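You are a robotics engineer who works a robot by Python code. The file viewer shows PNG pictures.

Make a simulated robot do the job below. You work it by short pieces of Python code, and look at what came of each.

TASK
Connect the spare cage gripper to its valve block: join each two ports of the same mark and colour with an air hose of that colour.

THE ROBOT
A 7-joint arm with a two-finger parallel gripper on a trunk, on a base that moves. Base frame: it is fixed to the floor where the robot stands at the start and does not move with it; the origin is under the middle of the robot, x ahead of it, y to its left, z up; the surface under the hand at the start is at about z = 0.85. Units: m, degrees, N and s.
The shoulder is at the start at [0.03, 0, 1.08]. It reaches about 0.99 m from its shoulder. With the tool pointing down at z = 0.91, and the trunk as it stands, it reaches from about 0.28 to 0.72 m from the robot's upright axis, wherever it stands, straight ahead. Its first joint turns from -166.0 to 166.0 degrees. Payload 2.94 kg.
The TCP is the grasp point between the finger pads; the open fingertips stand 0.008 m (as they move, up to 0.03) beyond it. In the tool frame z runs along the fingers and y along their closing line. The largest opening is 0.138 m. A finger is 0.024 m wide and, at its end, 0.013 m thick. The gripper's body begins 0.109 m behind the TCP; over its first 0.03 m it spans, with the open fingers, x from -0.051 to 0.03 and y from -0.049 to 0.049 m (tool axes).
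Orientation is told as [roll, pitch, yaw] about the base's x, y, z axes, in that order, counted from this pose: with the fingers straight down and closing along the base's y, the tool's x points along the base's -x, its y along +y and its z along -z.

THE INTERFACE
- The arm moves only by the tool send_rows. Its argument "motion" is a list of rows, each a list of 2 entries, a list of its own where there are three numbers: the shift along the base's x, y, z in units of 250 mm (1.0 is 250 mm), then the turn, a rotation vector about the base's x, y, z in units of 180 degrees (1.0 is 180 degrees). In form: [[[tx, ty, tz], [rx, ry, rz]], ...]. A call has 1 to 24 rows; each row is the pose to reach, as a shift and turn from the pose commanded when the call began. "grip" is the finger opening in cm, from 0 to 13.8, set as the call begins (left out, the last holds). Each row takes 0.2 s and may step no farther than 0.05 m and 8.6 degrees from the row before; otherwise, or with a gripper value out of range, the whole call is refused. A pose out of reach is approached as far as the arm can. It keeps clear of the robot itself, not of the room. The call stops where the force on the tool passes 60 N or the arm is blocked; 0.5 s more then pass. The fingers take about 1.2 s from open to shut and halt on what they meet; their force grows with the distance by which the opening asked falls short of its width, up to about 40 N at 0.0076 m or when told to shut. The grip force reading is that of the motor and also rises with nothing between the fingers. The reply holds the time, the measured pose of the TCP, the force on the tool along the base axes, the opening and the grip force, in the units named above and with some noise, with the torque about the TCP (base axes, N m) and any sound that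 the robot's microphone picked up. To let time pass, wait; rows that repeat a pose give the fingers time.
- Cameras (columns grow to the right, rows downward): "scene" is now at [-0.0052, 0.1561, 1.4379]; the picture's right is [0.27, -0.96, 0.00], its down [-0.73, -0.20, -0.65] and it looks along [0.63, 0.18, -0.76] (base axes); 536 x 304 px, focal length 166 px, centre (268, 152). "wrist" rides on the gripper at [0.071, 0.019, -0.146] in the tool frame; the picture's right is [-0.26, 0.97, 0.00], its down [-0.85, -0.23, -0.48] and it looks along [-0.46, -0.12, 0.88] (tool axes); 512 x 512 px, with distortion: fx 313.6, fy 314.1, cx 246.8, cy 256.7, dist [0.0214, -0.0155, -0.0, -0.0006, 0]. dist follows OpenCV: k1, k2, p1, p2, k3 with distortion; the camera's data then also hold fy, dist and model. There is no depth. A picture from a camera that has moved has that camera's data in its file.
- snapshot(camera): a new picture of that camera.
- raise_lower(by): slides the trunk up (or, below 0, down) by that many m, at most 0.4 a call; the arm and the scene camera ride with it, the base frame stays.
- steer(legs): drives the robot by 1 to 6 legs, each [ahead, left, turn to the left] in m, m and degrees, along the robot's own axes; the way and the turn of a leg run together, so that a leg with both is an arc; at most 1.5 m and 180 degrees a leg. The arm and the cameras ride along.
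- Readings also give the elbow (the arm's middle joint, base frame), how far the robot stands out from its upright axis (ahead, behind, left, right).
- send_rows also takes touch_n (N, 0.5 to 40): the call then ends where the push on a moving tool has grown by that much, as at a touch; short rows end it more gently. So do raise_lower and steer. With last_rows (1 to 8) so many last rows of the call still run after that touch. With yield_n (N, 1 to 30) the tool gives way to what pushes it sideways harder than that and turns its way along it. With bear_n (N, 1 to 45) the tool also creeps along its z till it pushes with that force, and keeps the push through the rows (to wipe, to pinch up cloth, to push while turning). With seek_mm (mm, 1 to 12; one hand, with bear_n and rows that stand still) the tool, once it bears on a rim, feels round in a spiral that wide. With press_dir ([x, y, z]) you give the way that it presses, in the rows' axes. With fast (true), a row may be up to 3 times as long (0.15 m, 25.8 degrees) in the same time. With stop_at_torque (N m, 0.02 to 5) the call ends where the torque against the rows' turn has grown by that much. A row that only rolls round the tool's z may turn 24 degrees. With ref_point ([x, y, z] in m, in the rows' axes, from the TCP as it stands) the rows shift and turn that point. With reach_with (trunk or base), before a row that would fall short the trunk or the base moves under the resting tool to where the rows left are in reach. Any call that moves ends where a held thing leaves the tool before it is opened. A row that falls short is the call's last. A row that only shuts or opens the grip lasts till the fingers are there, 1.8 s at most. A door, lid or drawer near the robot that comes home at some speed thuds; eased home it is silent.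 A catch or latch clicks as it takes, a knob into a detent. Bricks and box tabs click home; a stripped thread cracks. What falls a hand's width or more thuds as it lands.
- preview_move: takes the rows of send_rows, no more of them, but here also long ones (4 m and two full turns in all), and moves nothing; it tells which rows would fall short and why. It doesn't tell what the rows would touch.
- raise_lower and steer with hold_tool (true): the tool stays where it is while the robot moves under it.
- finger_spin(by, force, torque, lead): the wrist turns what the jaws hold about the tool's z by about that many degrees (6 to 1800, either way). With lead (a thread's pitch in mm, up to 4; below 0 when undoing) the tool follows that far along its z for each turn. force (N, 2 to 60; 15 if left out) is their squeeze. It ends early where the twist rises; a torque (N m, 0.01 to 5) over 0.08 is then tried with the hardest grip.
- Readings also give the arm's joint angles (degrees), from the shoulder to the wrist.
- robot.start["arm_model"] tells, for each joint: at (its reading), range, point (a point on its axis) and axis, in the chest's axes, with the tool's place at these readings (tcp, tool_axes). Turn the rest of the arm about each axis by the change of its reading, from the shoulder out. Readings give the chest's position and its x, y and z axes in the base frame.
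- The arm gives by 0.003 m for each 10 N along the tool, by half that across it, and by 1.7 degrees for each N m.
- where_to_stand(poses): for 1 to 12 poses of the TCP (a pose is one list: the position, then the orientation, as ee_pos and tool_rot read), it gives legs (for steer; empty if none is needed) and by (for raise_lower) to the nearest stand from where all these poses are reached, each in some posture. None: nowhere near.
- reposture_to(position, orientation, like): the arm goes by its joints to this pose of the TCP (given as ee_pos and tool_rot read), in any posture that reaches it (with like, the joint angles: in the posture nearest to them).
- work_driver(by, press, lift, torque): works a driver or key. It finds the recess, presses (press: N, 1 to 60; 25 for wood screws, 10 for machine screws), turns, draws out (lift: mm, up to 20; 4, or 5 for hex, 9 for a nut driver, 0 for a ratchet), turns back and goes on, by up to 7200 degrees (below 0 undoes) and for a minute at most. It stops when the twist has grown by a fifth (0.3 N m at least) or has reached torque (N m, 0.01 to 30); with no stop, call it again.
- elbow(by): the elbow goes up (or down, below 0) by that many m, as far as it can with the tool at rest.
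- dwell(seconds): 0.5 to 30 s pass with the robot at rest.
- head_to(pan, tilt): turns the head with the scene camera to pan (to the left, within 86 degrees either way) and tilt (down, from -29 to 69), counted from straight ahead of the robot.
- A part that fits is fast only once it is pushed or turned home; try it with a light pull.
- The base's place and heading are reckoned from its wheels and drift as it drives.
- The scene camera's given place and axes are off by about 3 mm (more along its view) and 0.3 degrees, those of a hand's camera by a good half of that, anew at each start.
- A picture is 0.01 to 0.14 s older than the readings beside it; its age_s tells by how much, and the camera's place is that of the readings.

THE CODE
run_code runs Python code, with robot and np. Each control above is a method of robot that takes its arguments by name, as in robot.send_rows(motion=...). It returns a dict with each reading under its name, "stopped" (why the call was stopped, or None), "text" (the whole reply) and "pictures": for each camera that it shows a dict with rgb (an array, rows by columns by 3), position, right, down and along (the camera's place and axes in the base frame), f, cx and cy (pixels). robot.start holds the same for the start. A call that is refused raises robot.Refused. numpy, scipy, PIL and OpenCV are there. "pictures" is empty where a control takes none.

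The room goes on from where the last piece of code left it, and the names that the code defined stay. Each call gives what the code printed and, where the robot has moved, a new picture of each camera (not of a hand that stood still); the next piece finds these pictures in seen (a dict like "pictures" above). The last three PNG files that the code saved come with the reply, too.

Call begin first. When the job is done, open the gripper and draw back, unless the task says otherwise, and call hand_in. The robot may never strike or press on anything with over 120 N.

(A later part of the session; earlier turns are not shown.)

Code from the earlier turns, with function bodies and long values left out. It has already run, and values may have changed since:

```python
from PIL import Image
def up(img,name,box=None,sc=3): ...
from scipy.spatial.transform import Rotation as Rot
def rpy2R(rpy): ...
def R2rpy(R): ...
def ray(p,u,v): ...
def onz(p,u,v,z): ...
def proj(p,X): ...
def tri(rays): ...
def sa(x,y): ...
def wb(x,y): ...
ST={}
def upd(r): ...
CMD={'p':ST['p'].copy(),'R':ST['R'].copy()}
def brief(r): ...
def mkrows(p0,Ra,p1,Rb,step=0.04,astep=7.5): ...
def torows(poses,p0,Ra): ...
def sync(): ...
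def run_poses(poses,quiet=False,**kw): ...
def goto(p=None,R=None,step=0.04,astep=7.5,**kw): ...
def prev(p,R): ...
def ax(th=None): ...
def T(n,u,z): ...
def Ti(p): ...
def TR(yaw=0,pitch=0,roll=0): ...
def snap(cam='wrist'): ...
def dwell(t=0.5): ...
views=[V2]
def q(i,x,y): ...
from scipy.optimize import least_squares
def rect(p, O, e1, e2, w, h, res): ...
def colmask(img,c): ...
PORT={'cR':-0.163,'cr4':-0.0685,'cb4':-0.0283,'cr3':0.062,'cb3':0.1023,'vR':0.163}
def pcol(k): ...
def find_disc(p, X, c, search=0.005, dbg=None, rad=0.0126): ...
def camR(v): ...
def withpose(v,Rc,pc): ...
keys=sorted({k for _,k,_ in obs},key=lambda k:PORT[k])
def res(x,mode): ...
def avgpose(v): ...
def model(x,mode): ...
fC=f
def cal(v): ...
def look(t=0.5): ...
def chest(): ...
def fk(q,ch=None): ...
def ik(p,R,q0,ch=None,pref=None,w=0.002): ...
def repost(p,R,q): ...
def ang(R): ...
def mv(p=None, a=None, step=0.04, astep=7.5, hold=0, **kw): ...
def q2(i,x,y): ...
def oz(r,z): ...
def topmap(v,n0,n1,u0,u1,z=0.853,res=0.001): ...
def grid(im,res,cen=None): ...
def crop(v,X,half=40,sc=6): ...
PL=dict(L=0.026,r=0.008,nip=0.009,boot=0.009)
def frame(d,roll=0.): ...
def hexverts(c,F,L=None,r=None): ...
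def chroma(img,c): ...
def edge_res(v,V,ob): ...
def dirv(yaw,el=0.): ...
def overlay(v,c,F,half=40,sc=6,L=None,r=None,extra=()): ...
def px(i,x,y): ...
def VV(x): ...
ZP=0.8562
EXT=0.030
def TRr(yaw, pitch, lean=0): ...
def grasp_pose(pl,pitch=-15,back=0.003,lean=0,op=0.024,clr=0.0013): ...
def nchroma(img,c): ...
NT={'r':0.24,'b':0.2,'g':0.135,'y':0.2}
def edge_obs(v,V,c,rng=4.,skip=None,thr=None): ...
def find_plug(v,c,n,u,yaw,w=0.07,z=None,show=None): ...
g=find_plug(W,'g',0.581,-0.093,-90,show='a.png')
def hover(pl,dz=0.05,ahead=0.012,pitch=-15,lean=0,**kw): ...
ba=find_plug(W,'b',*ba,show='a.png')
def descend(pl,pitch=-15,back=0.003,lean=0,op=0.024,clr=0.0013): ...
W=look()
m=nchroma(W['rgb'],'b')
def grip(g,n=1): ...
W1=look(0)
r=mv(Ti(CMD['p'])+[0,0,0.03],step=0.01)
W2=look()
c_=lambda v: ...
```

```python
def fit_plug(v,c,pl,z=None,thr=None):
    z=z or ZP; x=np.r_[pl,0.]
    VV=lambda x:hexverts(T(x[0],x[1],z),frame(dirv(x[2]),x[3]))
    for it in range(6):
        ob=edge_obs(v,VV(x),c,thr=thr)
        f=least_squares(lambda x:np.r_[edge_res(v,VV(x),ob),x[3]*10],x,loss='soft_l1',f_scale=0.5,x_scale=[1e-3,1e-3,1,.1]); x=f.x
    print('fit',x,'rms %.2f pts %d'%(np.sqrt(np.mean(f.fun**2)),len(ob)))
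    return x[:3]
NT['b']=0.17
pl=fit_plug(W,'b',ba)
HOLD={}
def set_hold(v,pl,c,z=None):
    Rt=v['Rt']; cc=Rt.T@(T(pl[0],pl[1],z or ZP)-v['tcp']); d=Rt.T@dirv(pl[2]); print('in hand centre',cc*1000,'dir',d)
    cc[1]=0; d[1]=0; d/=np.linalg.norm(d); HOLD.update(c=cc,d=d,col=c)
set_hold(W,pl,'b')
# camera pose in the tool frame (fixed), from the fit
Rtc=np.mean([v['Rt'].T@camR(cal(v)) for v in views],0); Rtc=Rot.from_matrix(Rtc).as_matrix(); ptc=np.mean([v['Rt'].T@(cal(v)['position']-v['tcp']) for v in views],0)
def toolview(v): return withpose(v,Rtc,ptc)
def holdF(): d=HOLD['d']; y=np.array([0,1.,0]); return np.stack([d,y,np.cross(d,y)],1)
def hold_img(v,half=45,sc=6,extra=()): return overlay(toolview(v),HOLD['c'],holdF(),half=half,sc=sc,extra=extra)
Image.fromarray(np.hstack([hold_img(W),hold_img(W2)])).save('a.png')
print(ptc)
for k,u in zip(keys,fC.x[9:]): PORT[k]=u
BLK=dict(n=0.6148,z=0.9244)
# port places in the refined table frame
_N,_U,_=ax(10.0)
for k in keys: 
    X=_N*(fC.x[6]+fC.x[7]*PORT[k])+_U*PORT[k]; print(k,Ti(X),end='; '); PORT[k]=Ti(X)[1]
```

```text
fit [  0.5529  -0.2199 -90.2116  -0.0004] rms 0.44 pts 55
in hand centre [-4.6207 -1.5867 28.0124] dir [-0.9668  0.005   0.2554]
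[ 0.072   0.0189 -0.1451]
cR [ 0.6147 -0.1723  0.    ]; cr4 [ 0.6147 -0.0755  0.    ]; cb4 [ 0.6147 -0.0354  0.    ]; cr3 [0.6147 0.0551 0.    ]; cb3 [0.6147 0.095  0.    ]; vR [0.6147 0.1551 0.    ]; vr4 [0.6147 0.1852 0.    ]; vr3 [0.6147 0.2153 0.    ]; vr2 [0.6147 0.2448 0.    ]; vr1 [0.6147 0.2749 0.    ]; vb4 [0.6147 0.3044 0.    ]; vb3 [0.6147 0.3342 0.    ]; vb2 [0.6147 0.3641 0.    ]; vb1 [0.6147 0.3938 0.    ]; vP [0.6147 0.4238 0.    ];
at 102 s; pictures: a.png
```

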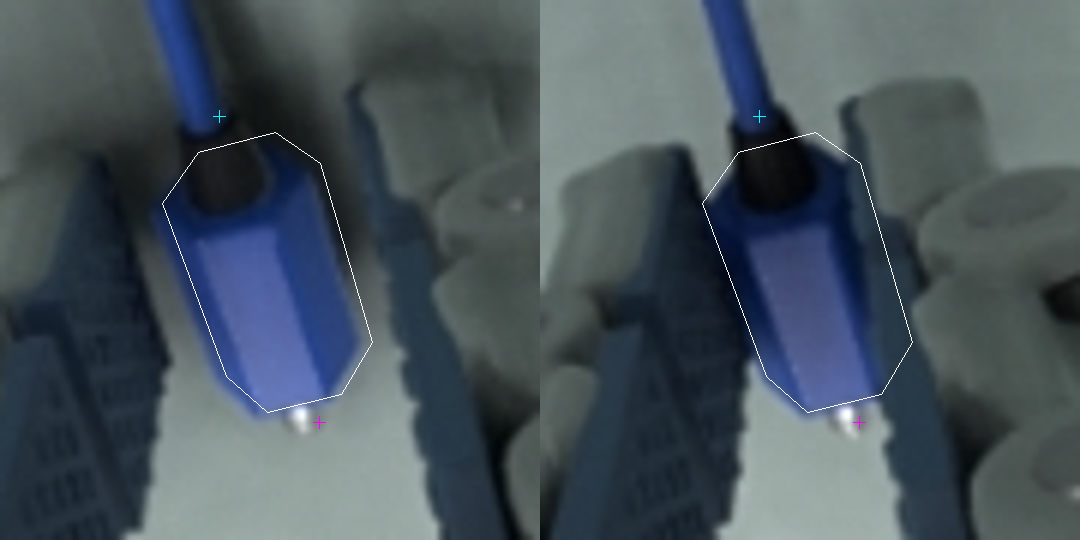

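```python
YH=-0.0009
def set_hold(v,pl,c,z=None):
    M=Rtc@camR(v).T; cc=M@(T(pl[0],pl[1],z or ZP)-v['position'])+ptc; d=M@dirv(pl[2]); print('in hand centre',cc*1000,'dir',d)
    cc[1]=YH; d[1]=0; d/=np.linalg.norm(d); HOLD.update(c=cc,d=d,col=c)
set_hold(W,pl,'b')
BLK=dict(n=0.6147,z=0.9244)
def portX(k): return T(BLK['n'],PORT[k],BLK['z'])
def tipT(): return HOLD['c']+HOLD['d']*(PL['L']/2+PL['nip'])
def ins_pose(k,gap,dz=0.,du=0.):
    pit=-np.degrees(np.arctan2(HOLD['d'][2],-HOLD['d'][0])); R=TR(0,pit)
    return portX(k)+T(-gap,du,dz)-R@tipT(),R,pit
r=mv((0.53,-0.19,0.96),(-70,-15),quiet=True)
p,R,pit=ins_pose('cb4',0.05,0.01); r=mv(Ti(p),(0,pit),step=0.025,quiet=True)
p,R,pit=ins_pose('cb4',0.02); r=mv(Ti(p),(0,pit),step=0.02); print(r['joint angles'])
W3=look()
Image.fromarray(np.hstack([hold_img(W2),hold_img(W3)])).save('a.png'); up(W3['rgb'],'b.png',None,2)
for k in PORT:
    d=find_disc(W3,portX(k),pcol(k))
    if d: print(k,Ti(d['X']-portX(k))*1000,d['n'],d['rad'],d['rms'])
```

```text
in hand centre [-4.7055 -1.2581 28.596 ] dir [-0.9666  0.0043  0.2563]
t 106.2 pos [0.559  0.0711 0.951 ] rot [0.1, -15.0, 10.8] F [-0.4, 0.3, -1.1] T [-0.04, 0.01, 0.01] open 0.0161 ff 39.7 stop None
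   | joints allow a turn about the tool's z of: [230.0, -220.0]
[-4.6, 26.6, 3.1, 108.5, -0.7, 30.1, -3.0]
cR [-0.      0.7639 -0.437 ] 60 0.012605687839705695 8.294553675725671e-05
cb4 [ 0.      0.0935 -0.3446] 34 0.01250474622313212 5.126252437784247e-05
cr3 [ 0.      0.1232 -0.2539] 60 0.012494779651726415 8.880440001721728e-05
cb3 [-0.      0.2144 -0.2822] 60 0.012509777846039731 4.9695810160038256e-05
at 107 s; pictures: scene, wrist, a.png, b.png
```

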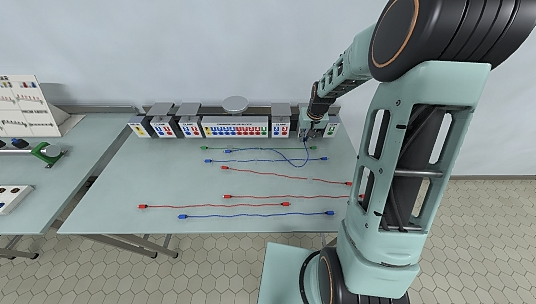

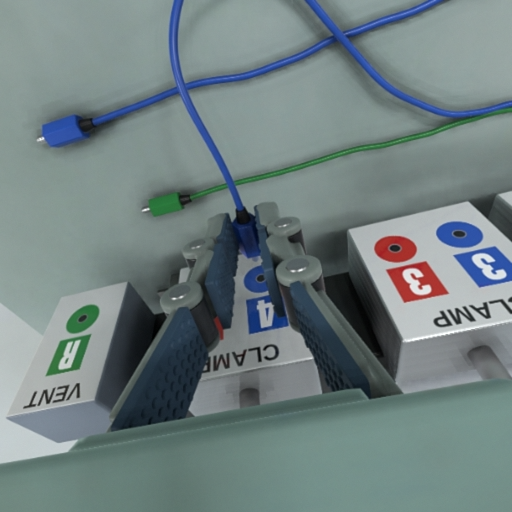

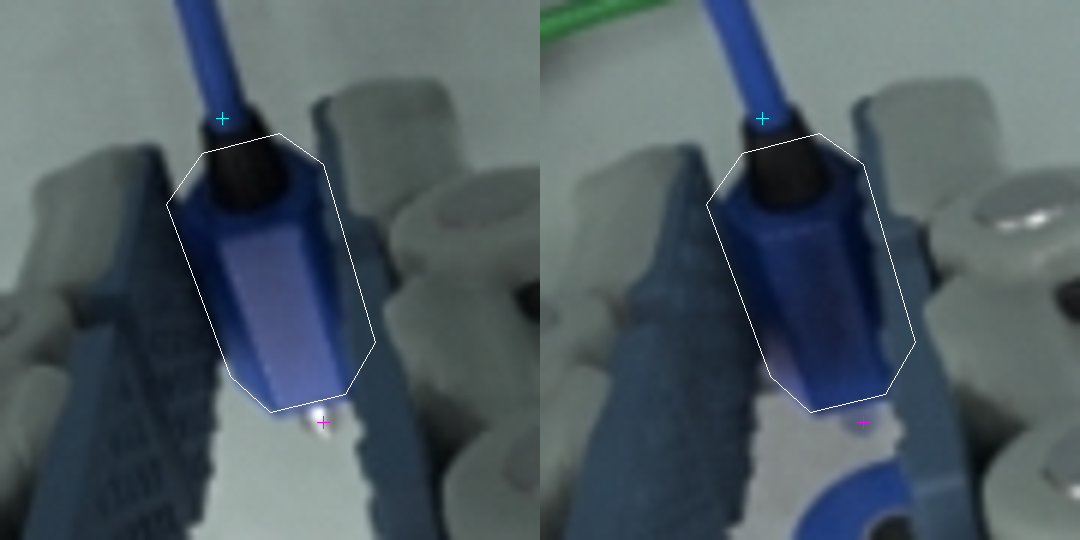

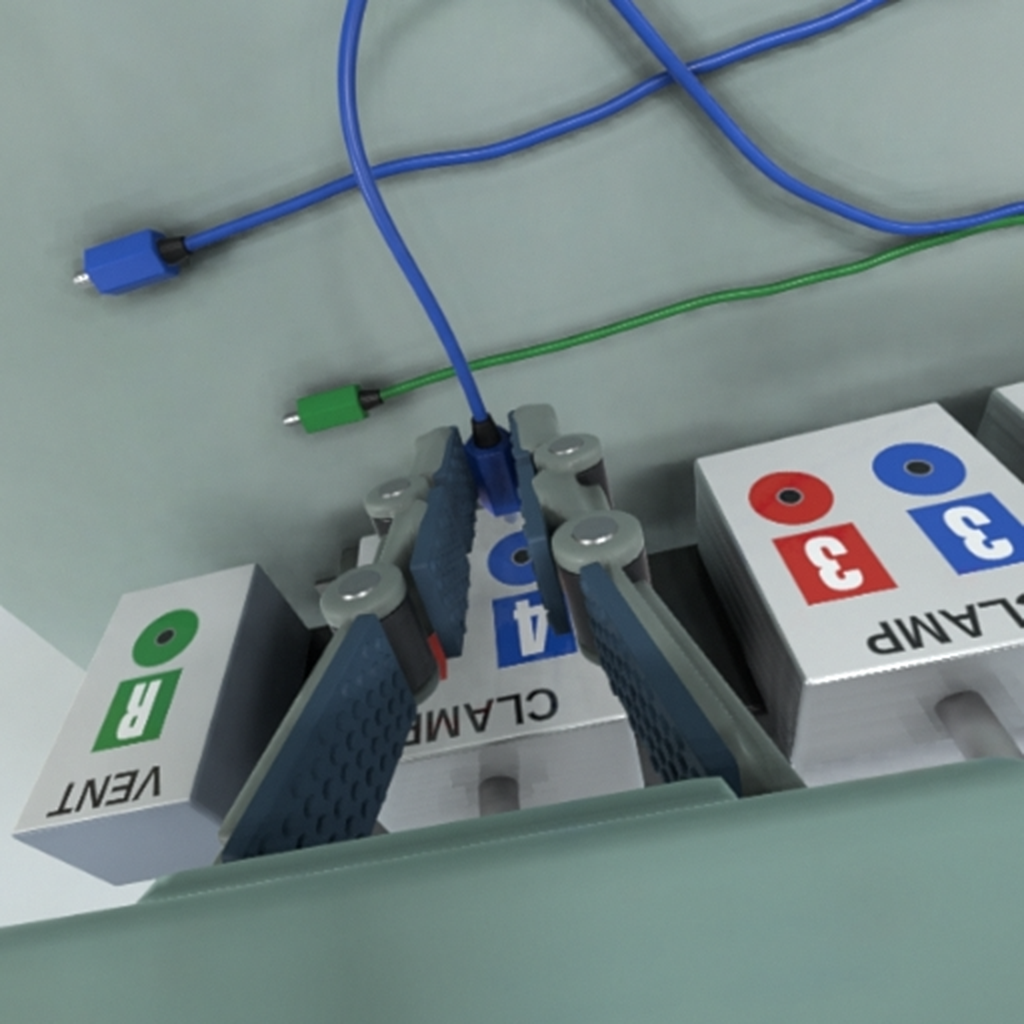

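```python
def block_fit(v,search=0.005,verbose=True,near=None):
    ob=[]
    for k in PORT:
        if near is not None and abs(PORT[k]-near)>0.22: continue
        d=find_disc(v,portX(k),pcol(k),search=search)
        if d and d['n']>=33 and d['rms']<0.00016 and abs(d['rad']-0.0125)<0.0005: ob.append((k,d['uv'],d['n']/60))
    if not ob: print('no discs'); return np.zeros(3)
    f=least_squares(lambda x:np.r_[np.concatenate([(proj(v,portX(k)+T(*x))-uv)*w for k,uv,w in ob]),x[0]*300],np.zeros(3),x_scale=1e-3)
    if verbose: print('discs',[o[0] for o in ob],'offset mm',f.x*1000,'rms %.2f'%np.sqrt(np.mean(f.fun**2)))
    return f.x
def tipW(v): return v['position']+camR(v)@Rtc.T@(tipT()-ptc)
def rel(v,k):
    off=block_fit(v,near=PORT[k]); e=Ti(portX(k)-tipW(v))+off
    d=Ti(camR(v)@Rtc.T@HOLD['d']); print('port-tip mm',e*1000,'dir',d)
    return e,off
def shift(d,**kw): return goto(CMD['p']+T(*d),**kw)
def port_img(v,k,off=np.zeros(3),half=45,sc=6):
    X=portX(k)+T(*off); Xt=Rtc@camR(v).T@(X-v['position'])+ptc
    return hold_img(v,half,sc,extra=[Xt])
e,off=rel(W3,'cb4')
r=shift(e-[0.003,0,0],step=0.005)
W4=look(); e,off=rel(W4,'cb4')
Image.fromarray(port_img(W4,'cb4',off,40,10)).save('a.png')
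```

```text
discs ['cR', 'cb4', 'cr3', 'cb3'] offset mm [ 0.3546  0.3796 -0.6505] rms 0.13
port-tip mm [19.5486 -0.3065 -0.5282] dir [0.9999 0.0028 0.0038]
t 107.8 pos [0.5737 0.0728 0.9501] rot [0.1, -15.0, 10.8] F [0.5, -0.4, -0.2] T [0.0, 0.0, -0.01] open 0.0161 ff 39.8 stop None
   | joints allow a turn about the tool's z of: [220.0, -220.0]
discs ['cR', 'cr3', 'cb3'] offset mm [-1.0362  0.1688 -0.9696] rms 0.15
port-tip mm [ 2.5802 -0.0623 -0.4239] dir [1.     0.0022 0.0028]
at 108 s; pictures: scene, wrist, a.png
```

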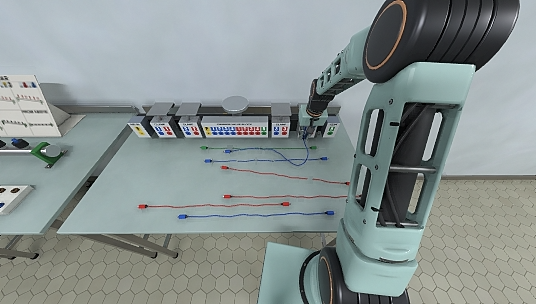

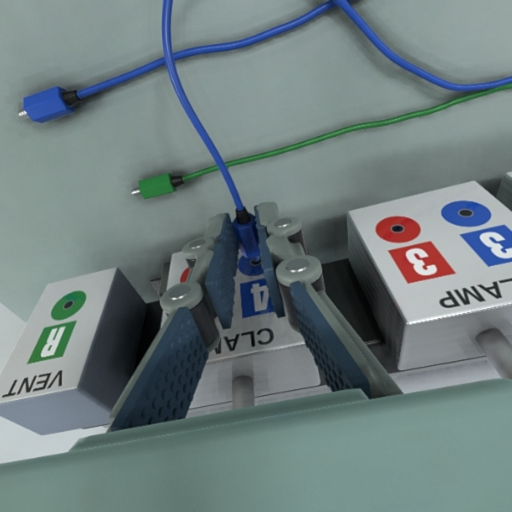

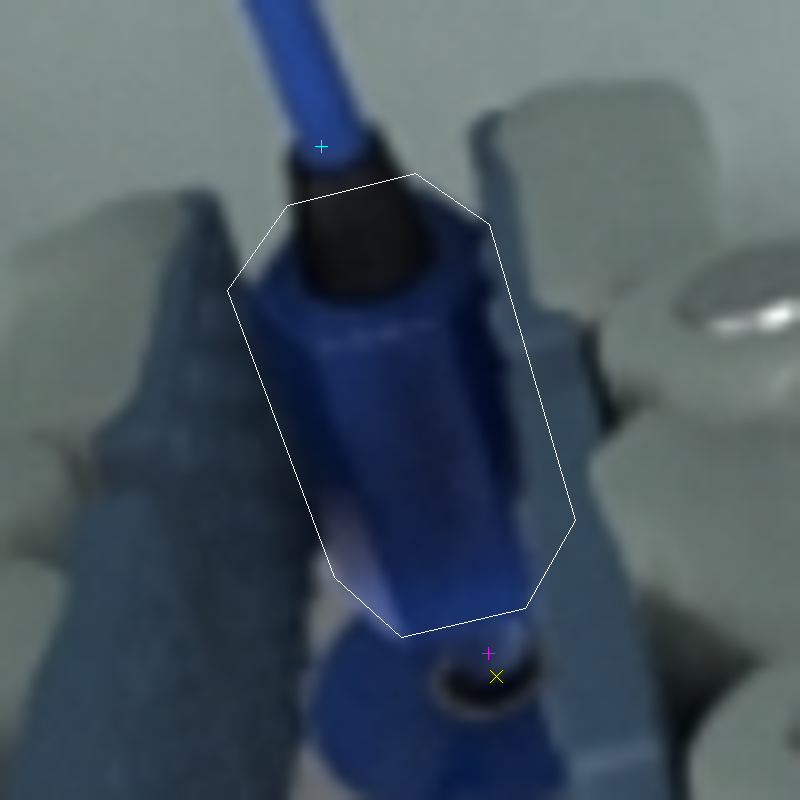

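```python
import re
def meanF(r):
    m=re.search(r'mean force: \[([^\]]*)\]',r['text'])
    return Ti(np.array([float(x) for x in m.group(1).split(',')]) if m else np.array(r['force']))
def extra(r):
    known=('time','ee_pos','tool_rot','force:','torque','opening','finger_force','joint angles','elbow','trunk travel','robot x','stands out','chest','head pan','joints allow','mean force')
    return [l for l in r['text'].split('\n') if l and not l.startswith(known)]
def step(d,hold=3,**kw):
    p=CMD['p']+T(*d); return run_poses([(p,CMD['R'])]*(1+hold),quiet=True,**kw)
p_start=ST['p'].copy(); c_start=CMD['p'].copy(); gap0=e[0]
step([0,e[1],e[2]*0.7])
for i in range(14):
    r=step([0.0015,0,0]); F=meanF(r)
    print(i,'cmd %.1f depth %.1f'%((Ti(CMD['p']-c_start)[0]-gap0)*1000,(Ti(ST['p']-p_start)[0]-gap0)*1000),Ti(ST['p']-p_start)[1:]*1000,'F',F,r['tool_rot'],extra(r))
    if np.linalg.norm(F)>14: break
W5=look(0); e,off=rel(W5,'cb4')
Image.fromarray(port_img(W5,'cb4',off,40,10)).save('a.png')
```

```text
0 cmd -1.1 depth -0.0 [ 1.0482 -0.5   ] F [-0.176   0.3079  1.11  ] [0.1, -15.2, 10.9] []
1 cmd 0.4 depth 1.4 [0.3774 0.1   ] F [-1.7437  0.3591  0.67  ] [0.1, -14.9, 10.9] []
2 cmd 1.9 depth 1.4 [-0.1325 -0.3   ] F [-3.181  -0.1944  0.34  ] [0.2, -14.8, 10.9] []
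3 cmd 3.4 depth 3.7 [-0.067 -0.6  ] F [-4.6612  0.1048  0.8   ] [0.2, -14.7, 10.8] []
4 cmd 4.9 depth 3.9 [-0.104 -0.6  ] F [-5.5016  0.019   0.32  ] [0.2, -14.6, 10.8] []
5 cmd 6.4 depth 4.1 [-0.2393  1.7   ] F [-7.2743  0.1698  0.62  ] [0.1, -14.5, 10.8] []
6 cmd 7.9 depth 4.8 [-0.1724 -0.1   ] F [-9.3833  0.0482  2.58  ] [0.1, -14.5, 10.8] []
7 cmd 9.4 depth 4.9 [0.9271 0.8   ] F [-11.5286   0.544    2.97  ] [0.1, -14.4, 10.8] []
8 cmd 10.9 depth 5.0 [-0.1111  0.7   ] F [-13.3365   0.5081   4.15  ] [0.2, -14.2, 10.9] []
9 cmd 12.4 depth 8.4 [-0.9557 -0.4   ] F [-10.0343   0.2115   3.02  ] [0.3, -14.6, 10.8] ['heard: snap']
10 cmd 13.9 depth 10.6 [0.5782 0.5   ] F [-12.1933   0.5267   3.82  ] [0.1, -14.3, 10.8] []
11 cmd 15.4 depth 10.7 [0.5597 0.6   ] F [-14.7273   0.5259   3.77  ] [0.2, -14.2, 10.8] []
discs ['cR', 'cr3', 'cb3'] offset mm [ 0.9376  0.3158 -0.6986] rms 0.16
port-tip mm [-8.0927  0.4061 -0.3545] dir [ 1.      0.0036 -0.0112]
at 120 s; pictures: scene, wrist, a.png
```

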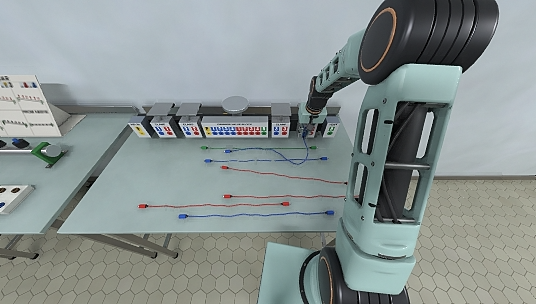

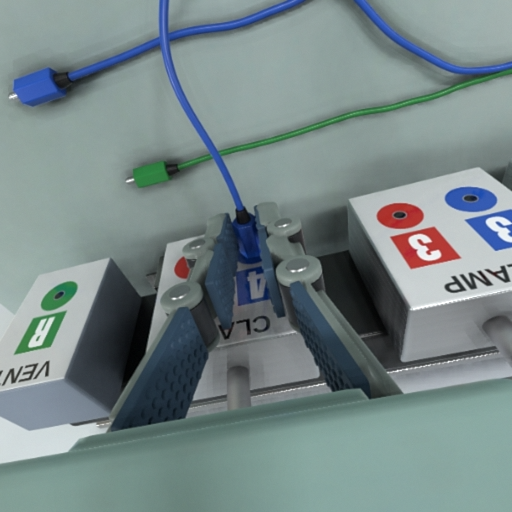

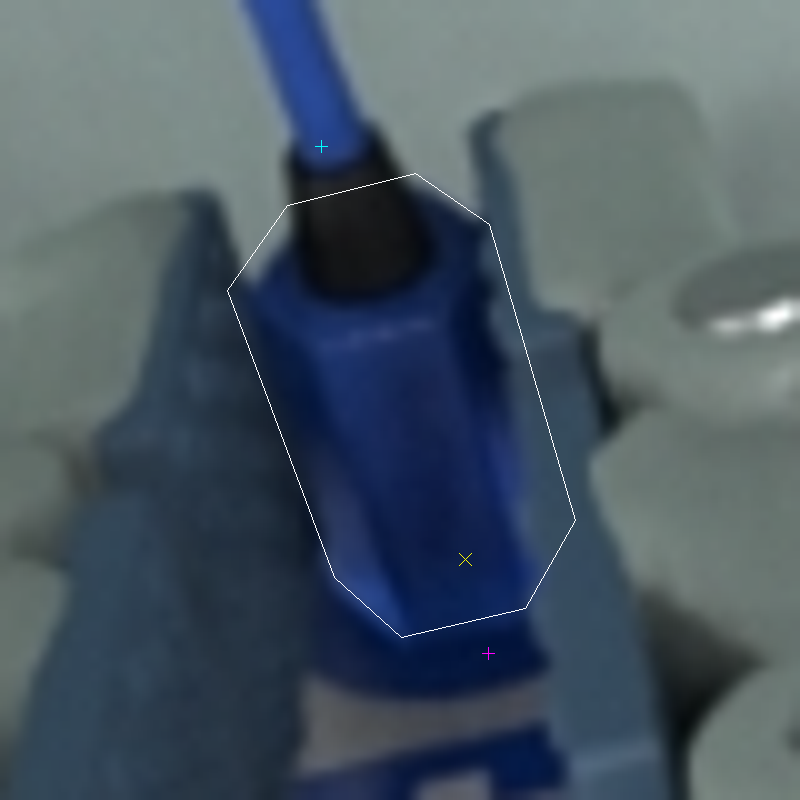

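```python
for d in [0.0015,0.0015,-0.004,-0.004,-0.003,-0.002,-0.002]:
    r=step([d,0,0]); F=meanF(r)
    W5=look(0); off=block_fit(W5,verbose=False); e=Ti(portX('cb4')-tipW(W5))+off
    print('cmd %.1f depth %.1f'%((Ti(CMD['p']-c_start)[0]-gap0)*1000,(Ti(ST['p']-p_start)[0]-gap0)*1000),'cam',e*1000,'F',F,r['tool_rot'],extra(r))
    if F[0]>4: break
```

```text
cmd 16.9 depth 10.8 cam [-8.0444  0.4388 -0.1729] F [-17.6018   0.2839   4.6   ] [0.2, -13.9, 10.8] []
cmd 18.4 depth 10.8 cam [-8.0929  0.5279 -0.0304] F [-19.5035   0.398    4.91  ] [0.2, -13.7, 10.8] []
cmd 14.4 depth 10.8 cam [-8.0192  0.5587 -0.0705] F [-12.725    0.1893   3.38  ] [0.2, -14.1, 10.8] []
cmd 10.4 depth 10.5 cam [-8.0471  0.5002 -0.1291] F [-6.4577  0.4535  2.61  ] [0.1, -14.5, 10.8] []
cmd 7.4 depth 10.2 cam [-8.032   0.523  -0.1916] F [-0.9898  0.4714 -0.87  ] [0.1, -14.9, 10.8] []
cmd 5.4 depth 9.4 cam [-7.9742  0.4906 -0.2394] F [ 4.3073 -0.201  -1.85  ] [0.1, -15.3, 10.8] []
at 125 s; pictures: scene, wrist
```

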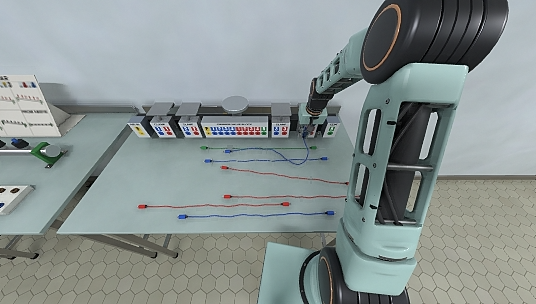

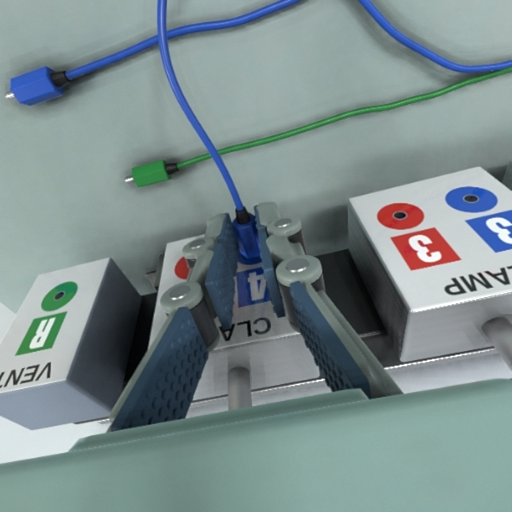

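```python
r=step([0.0025,0,0]); print(meanF(r))
r=grip(2.2); brief(r)
r=shift([-0.008,0,0.035],step=0.01,quiet=True)
r=mv((0.555,-0.10,0.985),(-60,-10),quiet=True)
r=mv((0.555,-0.11,0.95),(-90,-5))
W=look(); up(W['rgb'],'a.png',None,2)
g=find_plug(W,'g',*g)
```

```text
[0.2527 0.2068 0.41  ]
t 126.9 pos [0.5855 0.0739 0.949 ] rot [0.1, -15.1, 10.9] F [-0.3, -0.1, 0.5] T [0.01, 0.01, 0.0] open 0.0218 ff 0.1 stop None
   | mean force: [0.05, 0.4, 0.23]
   | joints allow a turn about the tool's z of: [220.0, -220.0]
t 132.0 pos [ 0.566  -0.0042  0.95  ] rot [0.0, -5.1, -79.2] F [0.3, 0.0, -0.4] T [-0.01, -0.02, 0.03] open 0.0218 ff 0.0 stop None
   | joints allow a turn about the tool's z of: [130.0, -290.0]
plug g n,u,yaw [  0.5767  -0.0972 -90.4498] rms 0.67 pts 56 score 48
at 132 s; pictures: scene, wrist, a.png
```

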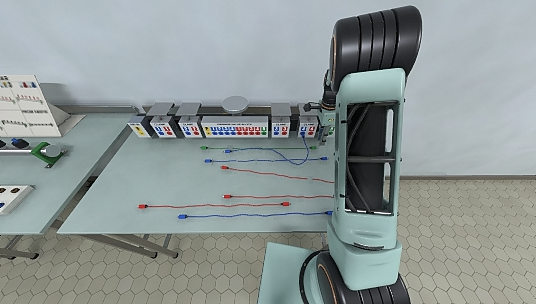

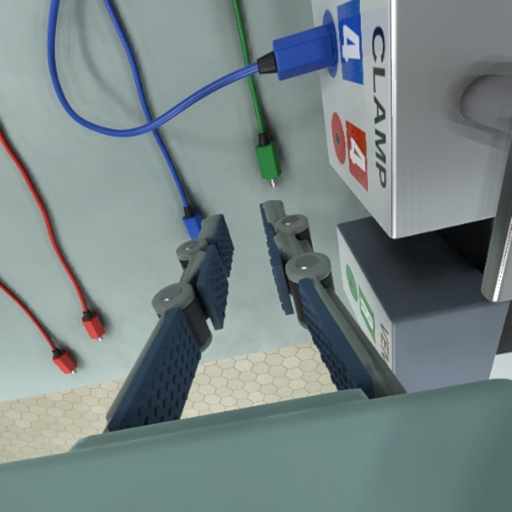

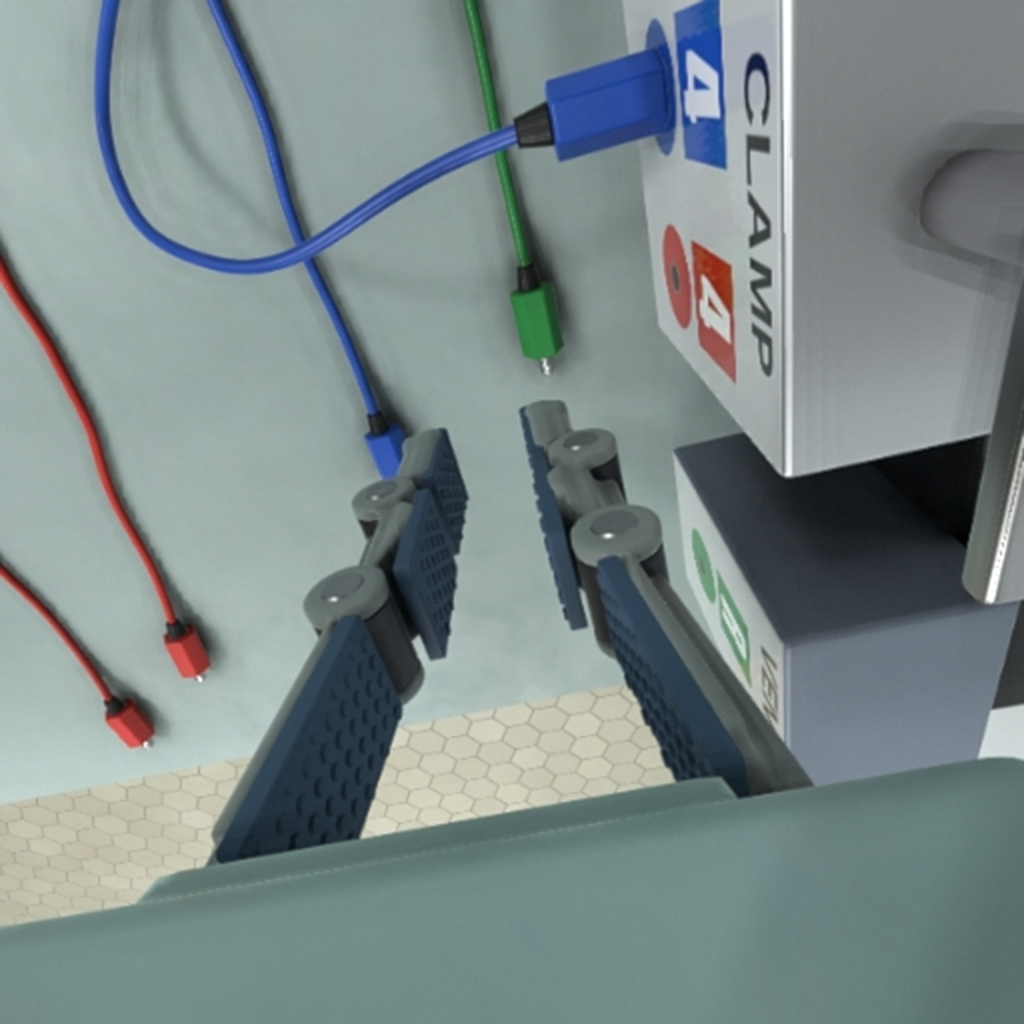

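```python
UC=0.2895
for k,m_ in [('cP','cR'),('cb1','cr4'),('cr1','cb4'),('cb2','cr3'),('cr2','cb3')]: PORT[k]=2*UC-PORT[m_]
DONE={'cb4'}
def boxes():
    du=PORT['vR']-0.1551; dn=BLK['n']-0.6147; B={}
    for nm,(a,b) in dict(vent=(-0.202,-0.142),c4=(-0.098,-0.013),c3=(0.033,0.117),valve=(0.135,0.445),c2=(0.462,0.547),c1=(0.592,0.677),air=(0.721,0.781)).items():
        B[nm]=(0.6147,0.666,a,b,0.894,0.99)
        if nm[0]=='c': m_=(a+b)/2; B['plate'+nm]=(0.626,0.725,m_-0.046,m_+0.046,1.008,1.027)
    B['beam']=(0.665,0.712,-0.21,0.79,0.89,0.972); B['flange']=(0.63,0.745,UC-0.057,UC+0.057,0.97,FLZ)
    B['rail']=(0.868,0.89,-0.31,0.89,0.85,0.907); B['wall']=(0.9,1.2,-2,2,0,3)
    B={k:(v[0]+dn,v[1]+dn,v[2]+du,v[3]+du,v[4],v[5]) for k,v in B.items()}
    for k in DONE: B[k]=(BLK['n']-0.033,BLK['n'],PORT[k]-0.008,PORT[k]+0.008,BLK['z']-0.008,BLK['z']+0.008)
    return B
FLZ=1.09
def boxpts(x0,x1,y0,y1,z0,z1,d=0.004):
    g=np.meshgrid(*[np.linspace(a,b,max(2,int(abs(b-a)/d)+1)) for a,b in ((x0,x1),(y0,y1),(z0,z1))],indexing='ij'); P=np.stack(g,-1)
    m=np.ones(P.shape[:3],bool); m[1:-1,1:-1,1:-1]=False; return P[m]
from functools import lru_cache
@lru_cache(None)
def gripper_pts(op):
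    G={}; h=op/2
    for s_ in (1,-1):
        G['tip%+d'%s_]=boxpts(-.012,.012,s_*h,s_*(h+.0125),0,EXT,.002)
        G['knuckle%+d'%s_]=boxpts(-.0145,.0145,s_*h,s_*(h+.0215),-.056,0)
        G['prox%+d'%s_]=boxpts(-.0145,.0145,s_*(h+.005),s_*max(.038,h+.022),-.109,-.056)
    G['body']=boxpts(-.051,.03,-.05,.05,-.18,-.109); G['cam']=boxpts(.05,.105,-.005,.048,-.19,-.132,.008); G['wrist']=boxpts(-.045,.045,-.045,.045,-.31,-.18,.01)
    return G
def clearance(p,R,op=0.024,top=4,verbose=True):
    M=np.stack(ax(),0); out=[]
    for gn,P in gripper_pts(op).items():
        Q=(p+P@R.T)@M.T
        for bn,b in boxes().items():
            lo=np.array(b[0::2]);hi=np.array(b[1::2]); d=np.maximum(lo-Q,Q-hi)
            sd=np.where((d<=0).all(1),d.max(1),np.linalg.norm(np.maximum(d,0),axis=1)); out.append((round(float(sd.min()*1000),1),gn,bn))
    out.sort()
    if verbose: print('clear',out[:top])
    return out[0][0]
for pit,ln in [(-10,6),(-10,4),(-15,6),(-5,5),(-12,7)]:
    p,R=grasp_pose(g,pit,0.003,ln,0.022); print(pit,ln,Ti(p)); clearance(p,R,0.022)
def check_plug(v,k,name=None):
    c=pcol(k); off=block_fit(v,verbose=False,near=PORT[k]); X0=portX(k)+T(*off)
    VV=lambda x:hexverts(X0-dirv(0)*(PL['L']/2+x[0])+T(0,x[2],0),frame(dirv(0),x[1]))
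    x=np.zeros(3); uvp=proj(v,X0); 
    rd=np.linalg.norm(proj(v,X0+T(0,0.0135,0))-uvp)
    for it in range(5):
        ob=edge_obs(v,VV(x),c,skip=lambda p:np.linalg.norm(p-uvp)<rd)
        f=least_squares(lambda x:np.r_[edge_res(v,VV(x),ob),x[1]*2,x[2]*500],x,loss='soft_l1',f_scale=0.5,x_scale=[1e-3,.1,1e-3]); x=f.x
    print(k,'gap mm %.2f roll %.2f du %.2f'%(x[0]*1000,x[1],x[2]*1000),'pts',len(ob),'off',off*1000)
    return overlay(v,X0-dirv(0)*(PL['L']/2+x[0])+T(0,x[2],0),frame(dirv(0),x[1]),half=60,sc=5)
Image.fromarray(check_plug(W,'cb4')).save('a.png')
```

```text
-10 6 [ 0.5738 -0.0889  0.8849]
clear [(2.3, 'body', 'c4'), (8.4, 'prox+1', 'c4'), (9.0, 'knuckle+1', 'c4'), (11.8, 'cam', 'c3')]
-10 4 [ 0.5748 -0.089   0.8843]
clear [(-0.3, 'body', 'c4'), (5.4, 'prox+1', 'c4'), (7.9, 'knuckle+1', 'c4'), (9.2, 'cam', 'c3')]
-15 6 [ 0.5737 -0.0864  0.8854]
clear [(1.0, 'body', 'c4'), (2.6, 'cam', 'c3'), (8.2, 'prox+1', 'c4'), (9.0, 'knuckle+1', 'c4')]
-5 5 [ 0.5743 -0.0915  0.8839]
clear [(3.9, 'body', 'c4'), (7.1, 'prox+1', 'c4'), (8.5, 'knuckle+1', 'c4'), (12.0, 'body', 'platec4')]
-12 7 [ 0.5732 -0.0879  0.8855]
clear [(3.9, 'body', 'c4'), (9.7, 'knuckle+1', 'c4'), (9.8, 'cam', 'c3'), (9.9, 'prox+1', 'c4')]
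no discs
cb4 gap mm -48.36 roll 0.00 du 0.00 pts 0 off [0. 0. 0.]
at 132 s; pictures: a.png
```

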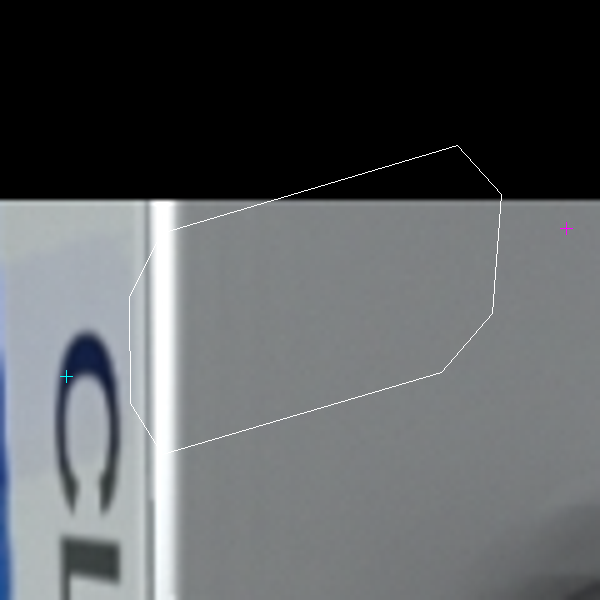

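```python
def seat_img(v,k,half=60,sc=5,off=np.zeros(3)): return overlay(v,portX(k)+T(*off)-dirv(0)*PL['L']/2,frame(dirv(0)),half=half,sc=sc)
Image.fromarray(seat_img(W,'cb4')).save('a.png')
g=np.array([0.577,-0.0972,-90.4])
p,R=grasp_pose(g,-8,0.003,7,0.022); clearance(p,R,0.022); clearance(p+[0,0,0.04],R,0.022)
r=goto(p+[0,0,0.04],R,step=0.01)
def descend(pl,pitch=-15,back=0.003,lean=0,op=0.024,clr=0.0016):
    p,R=grasp_pose(pl,pitch,back,lean,op,clr)
    r=goto(p+[0,0,0.018],R,quiet=True,step=0.02)
    r=goto(p,R,step=0.004,touch_n=4.0,quiet=True)
    print('err mm',Ti(ST['p']-p)*1000,'F',r['force'],extra(r))
    return r
r=descend(g,-8,0.003,7,0.022)
W=look(); pl=fit_plug(W,'g',g); set_hold(W,pl,'g')
Image.fromarray(hold_img(W)).save('b.png')
```

```text
clear [(5.6, 'body', 'c4'), (9.5, 'knuckle+1', 'c4'), (9.8, 'prox+1', 'c4'), (16.8, 'body', 'platec4')]
clear [(8.6, 'knuckle+1', 'c4'), (9.8, 'prox+1', 'c4'), (14.0, 'tip+1', 'c4'), (16.8, 'body', 'platec4')]
t 133.7 pos [0.5798 0.0178 0.9258] rot [7.1, -8.0, -80.4] F [0.0, -0.2, 1.7] T [-0.01, -0.01, 0.03] open 0.0218 ff 0.1 stop None
   | joints allow a turn about the tool's z of: [130.0, -300.0]
err mm [ 1.0141  1.1964 -0.9035] F [0.1, 0.3, 0.8] []
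fit [  0.5779  -0.0961 -90.0443  -0.1912] rms 0.49 pts 58
in hand centre [-2.085  -0.1216 29.3811] dir [-0.99    0.0004  0.1409]
at 137 s; pictures: scene, wrist, a.png, b.png
```

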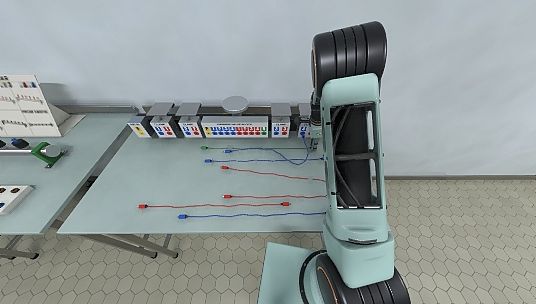

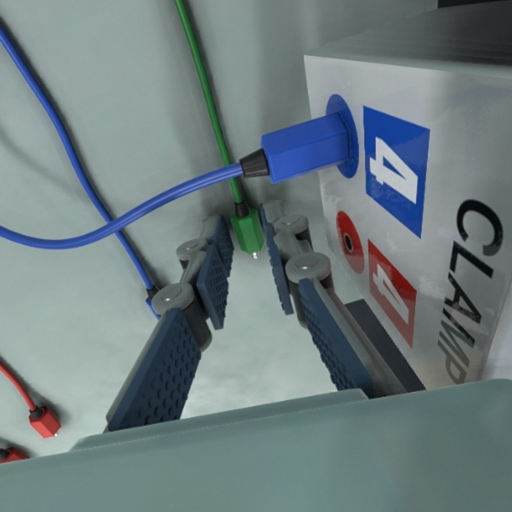

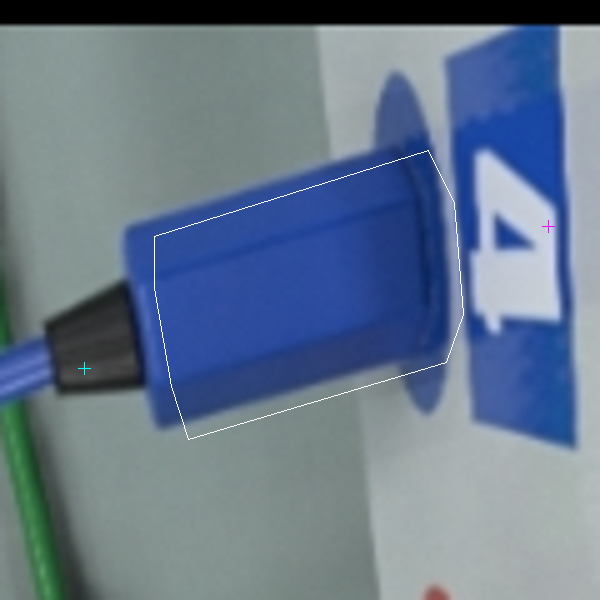

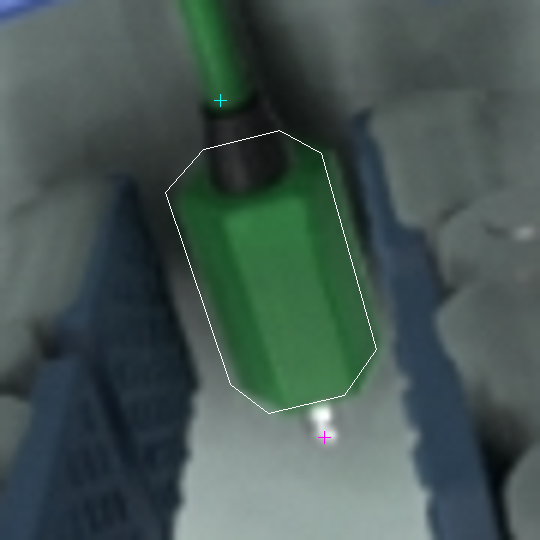

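```python
im=rect(W,portX('cb4')-dirv(0)*0.012,ax()[0],ax()[1],0.06,0.04,0.00006)
im=grid(im,0.00006)
Image.fromarray(im).save('a.png')
for k in ('cr4','cb4'):
    d=find_disc(W,portX(k),pcol(k)); print(k,d and (Ti(d['X']-portX(k))*1000,d['n'],d['rad']))
print(Ti(W['position']))
r=grip(0); brief(r)
r=shift([-0.012,-0.004,0.022],step=0.008)
W2=look(); Image.fromarray(hold_img(W2)).save('b.png')
```

```text
cr4 None
cb4 (array([ 0.    ,  0.2182, -3.6592]), 47, np.float64(0.012988545139851536))
[0.5769 0.0018 1.0196]
t 137.3 pos [0.5812 0.019  0.8848] rot [7.1, -8.0, -80.4] F [0.5, -0.1, 0.5] T [-0.01, 0.0, 0.01] open 0.0151 ff 40.2 stop None
   | mean force: [0.23, -0.22, -0.15]
   | joints allow a turn about the tool's z of: [130.0, -300.0]
t 138.6 pos [0.569  0.0116 0.9074] rot [7.0, -8.0, -80.4] F [0.1, 0.3, -0.2] T [0.01, 0.0, 0.0] open 0.0146 ff 39.6 stop None
   | joints allow a turn about the tool's z of: [130.0, -300.0]
at 139 s; pictures: scene, wrist, a.png, b.png
```

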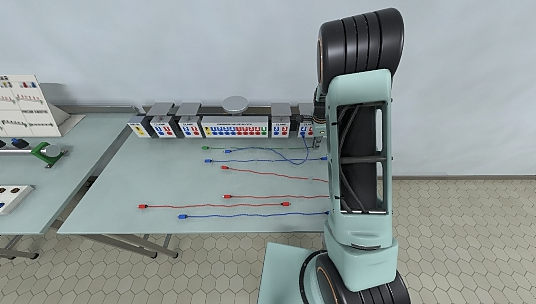

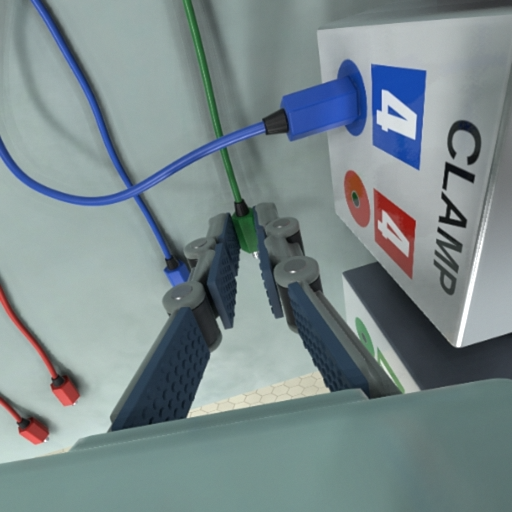

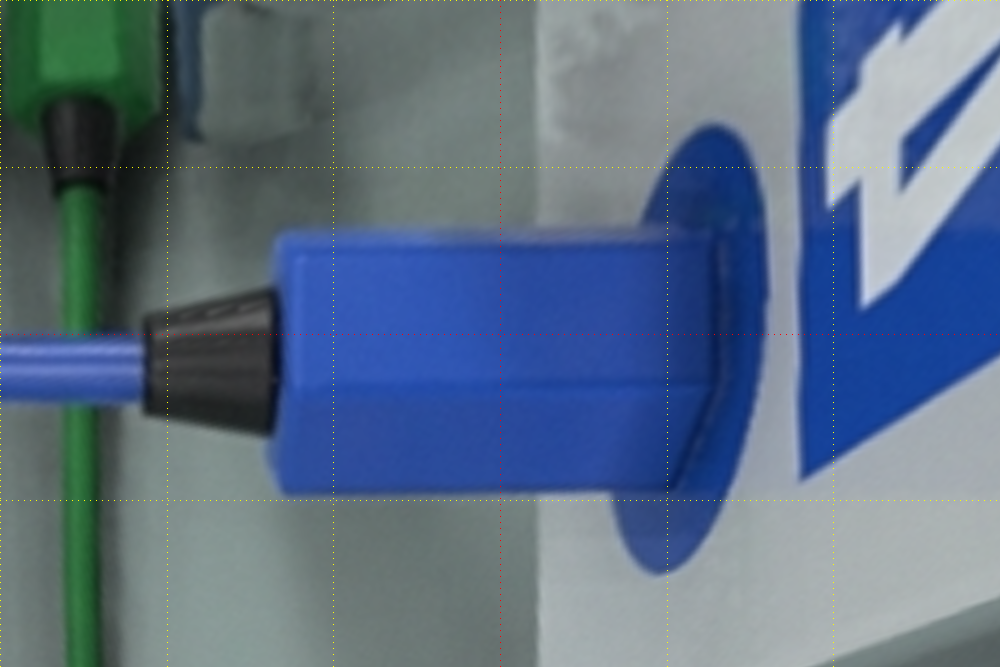

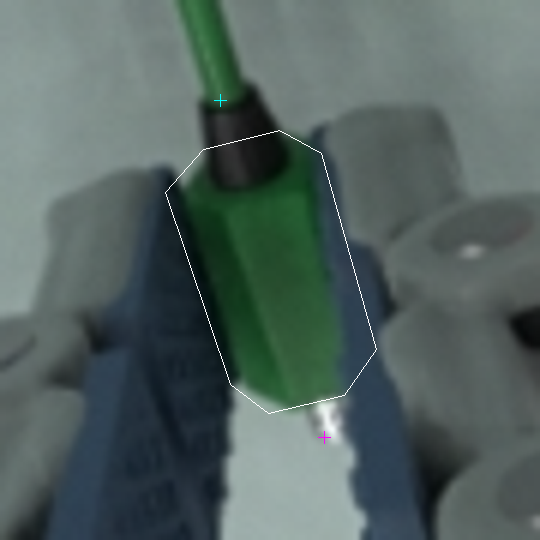

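```python
def approach(k,name='a.png'):
    p,R,pit=ins_pose(k,0.02); r=mv(Ti(p),(0,pit),step=0.02,quiet=True)
    v=look(); e,off=rel(v,k)
    r=shift(e-[0.004,0,0],step=0.005,quiet=True)
    v=look(); e,off=rel(v,k)
    if np.hypot(e[1],e[2])>0.0007:
        r=shift([0,e[1],e[2]],quiet=True); v=look(); e,off=rel(v,k)
    print(r['joint angles'],'F',r['force'],r['opening']); clearance(ST['p']+T(e[0]+0.009,0,0),ST['R'],0.016,3)
    Image.fromarray(port_img(v,k,off,40,8)).save(name)
    ST['e']=e; ST['v']=v
    return e
r=mv((0.545,-0.135,0.955),(-75,-8),step=0.02,quiet=True)
p,R,pit=ins_pose('cR',0.045,0.01); r=mv(Ti(p),(0,pit),step=0.025,quiet=True)
e=approach('cR')
```

```text
discs ['cr4', 'cb4'] offset mm [-0.8848  0.2043 -0.7134] rms 0.17
port-tip mm [18.4296 -0.2643 -0.3856] dir [1.     0.0017 0.0005]
!! stopped/short stopped in row 2: the held thing left the tool; the commanded pose is now the measured one [ 0.0137  0.0016 -0.0001]
discs ['cr4', 'cb4'] offset mm [-0.8721  0.1929 -0.753 ] rms 0.16
port-tip mm [18.4424 -0.2757 -0.4252] dir [1.     0.0017 0.0005]
[10.3, 33.8, 3.8, 94.2, 0.3, 44.3, -18.2] F [-0.4, -0.9, -0.8] 0.0
clear [(3.3, 'tip+1', 'vent'), (3.3, 'tip-1', 'vent'), (5.0, 'knuckle-1', 'vent')]
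at 146 s; pictures: scene, wrist, a.png
```

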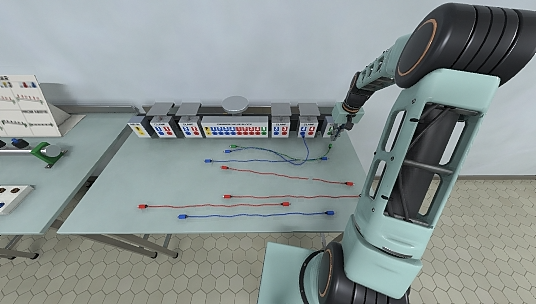

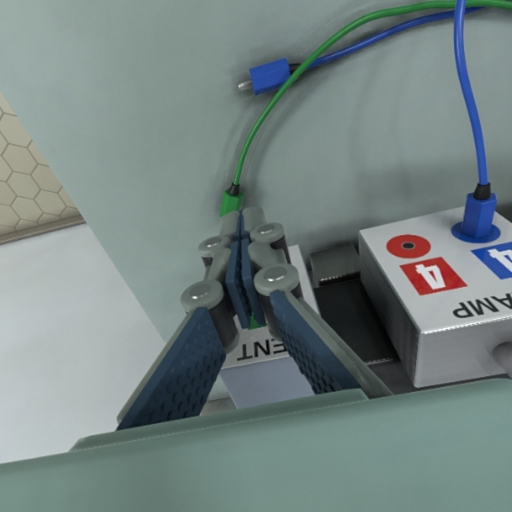

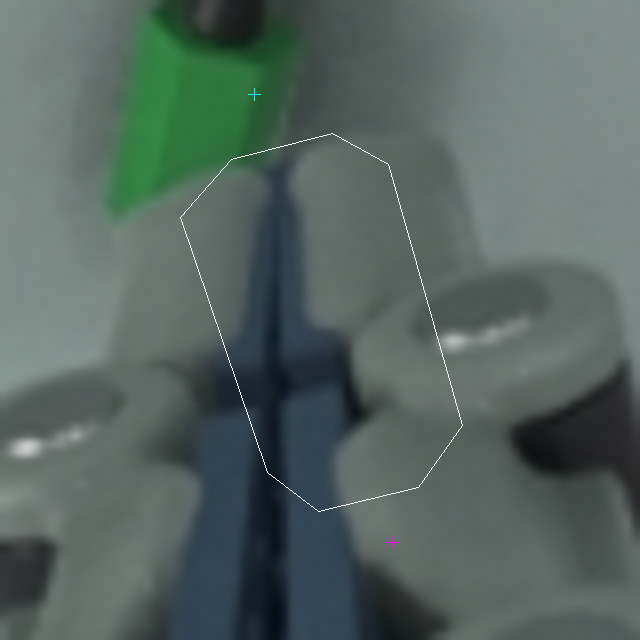

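```python
r=mv((0.55,-0.2,0.96),(0,-15),grip=2.4,step=0.02)
W=look(); up(W['rgb'],'a.png',None,2)
Image.fromarray(grid(topmap(W,0.44,0.66,-0.3,0.0,z=0.856,res=0.0003),0.0003)).save('b.png')
```

```text
t 146.5 pos [ 0.5784 -0.0935  0.9608] rot [0.1, -15.0, 10.7] F [0.2, -0.1, 0.6] T [-0.03, 0.03, 0.0] open 0.0243 ff 0.1 stop None
   | joints allow a turn about the tool's z of: [240.0, -200.0]
at 147 s; pictures: scene, wrist, a.png, b.png
```

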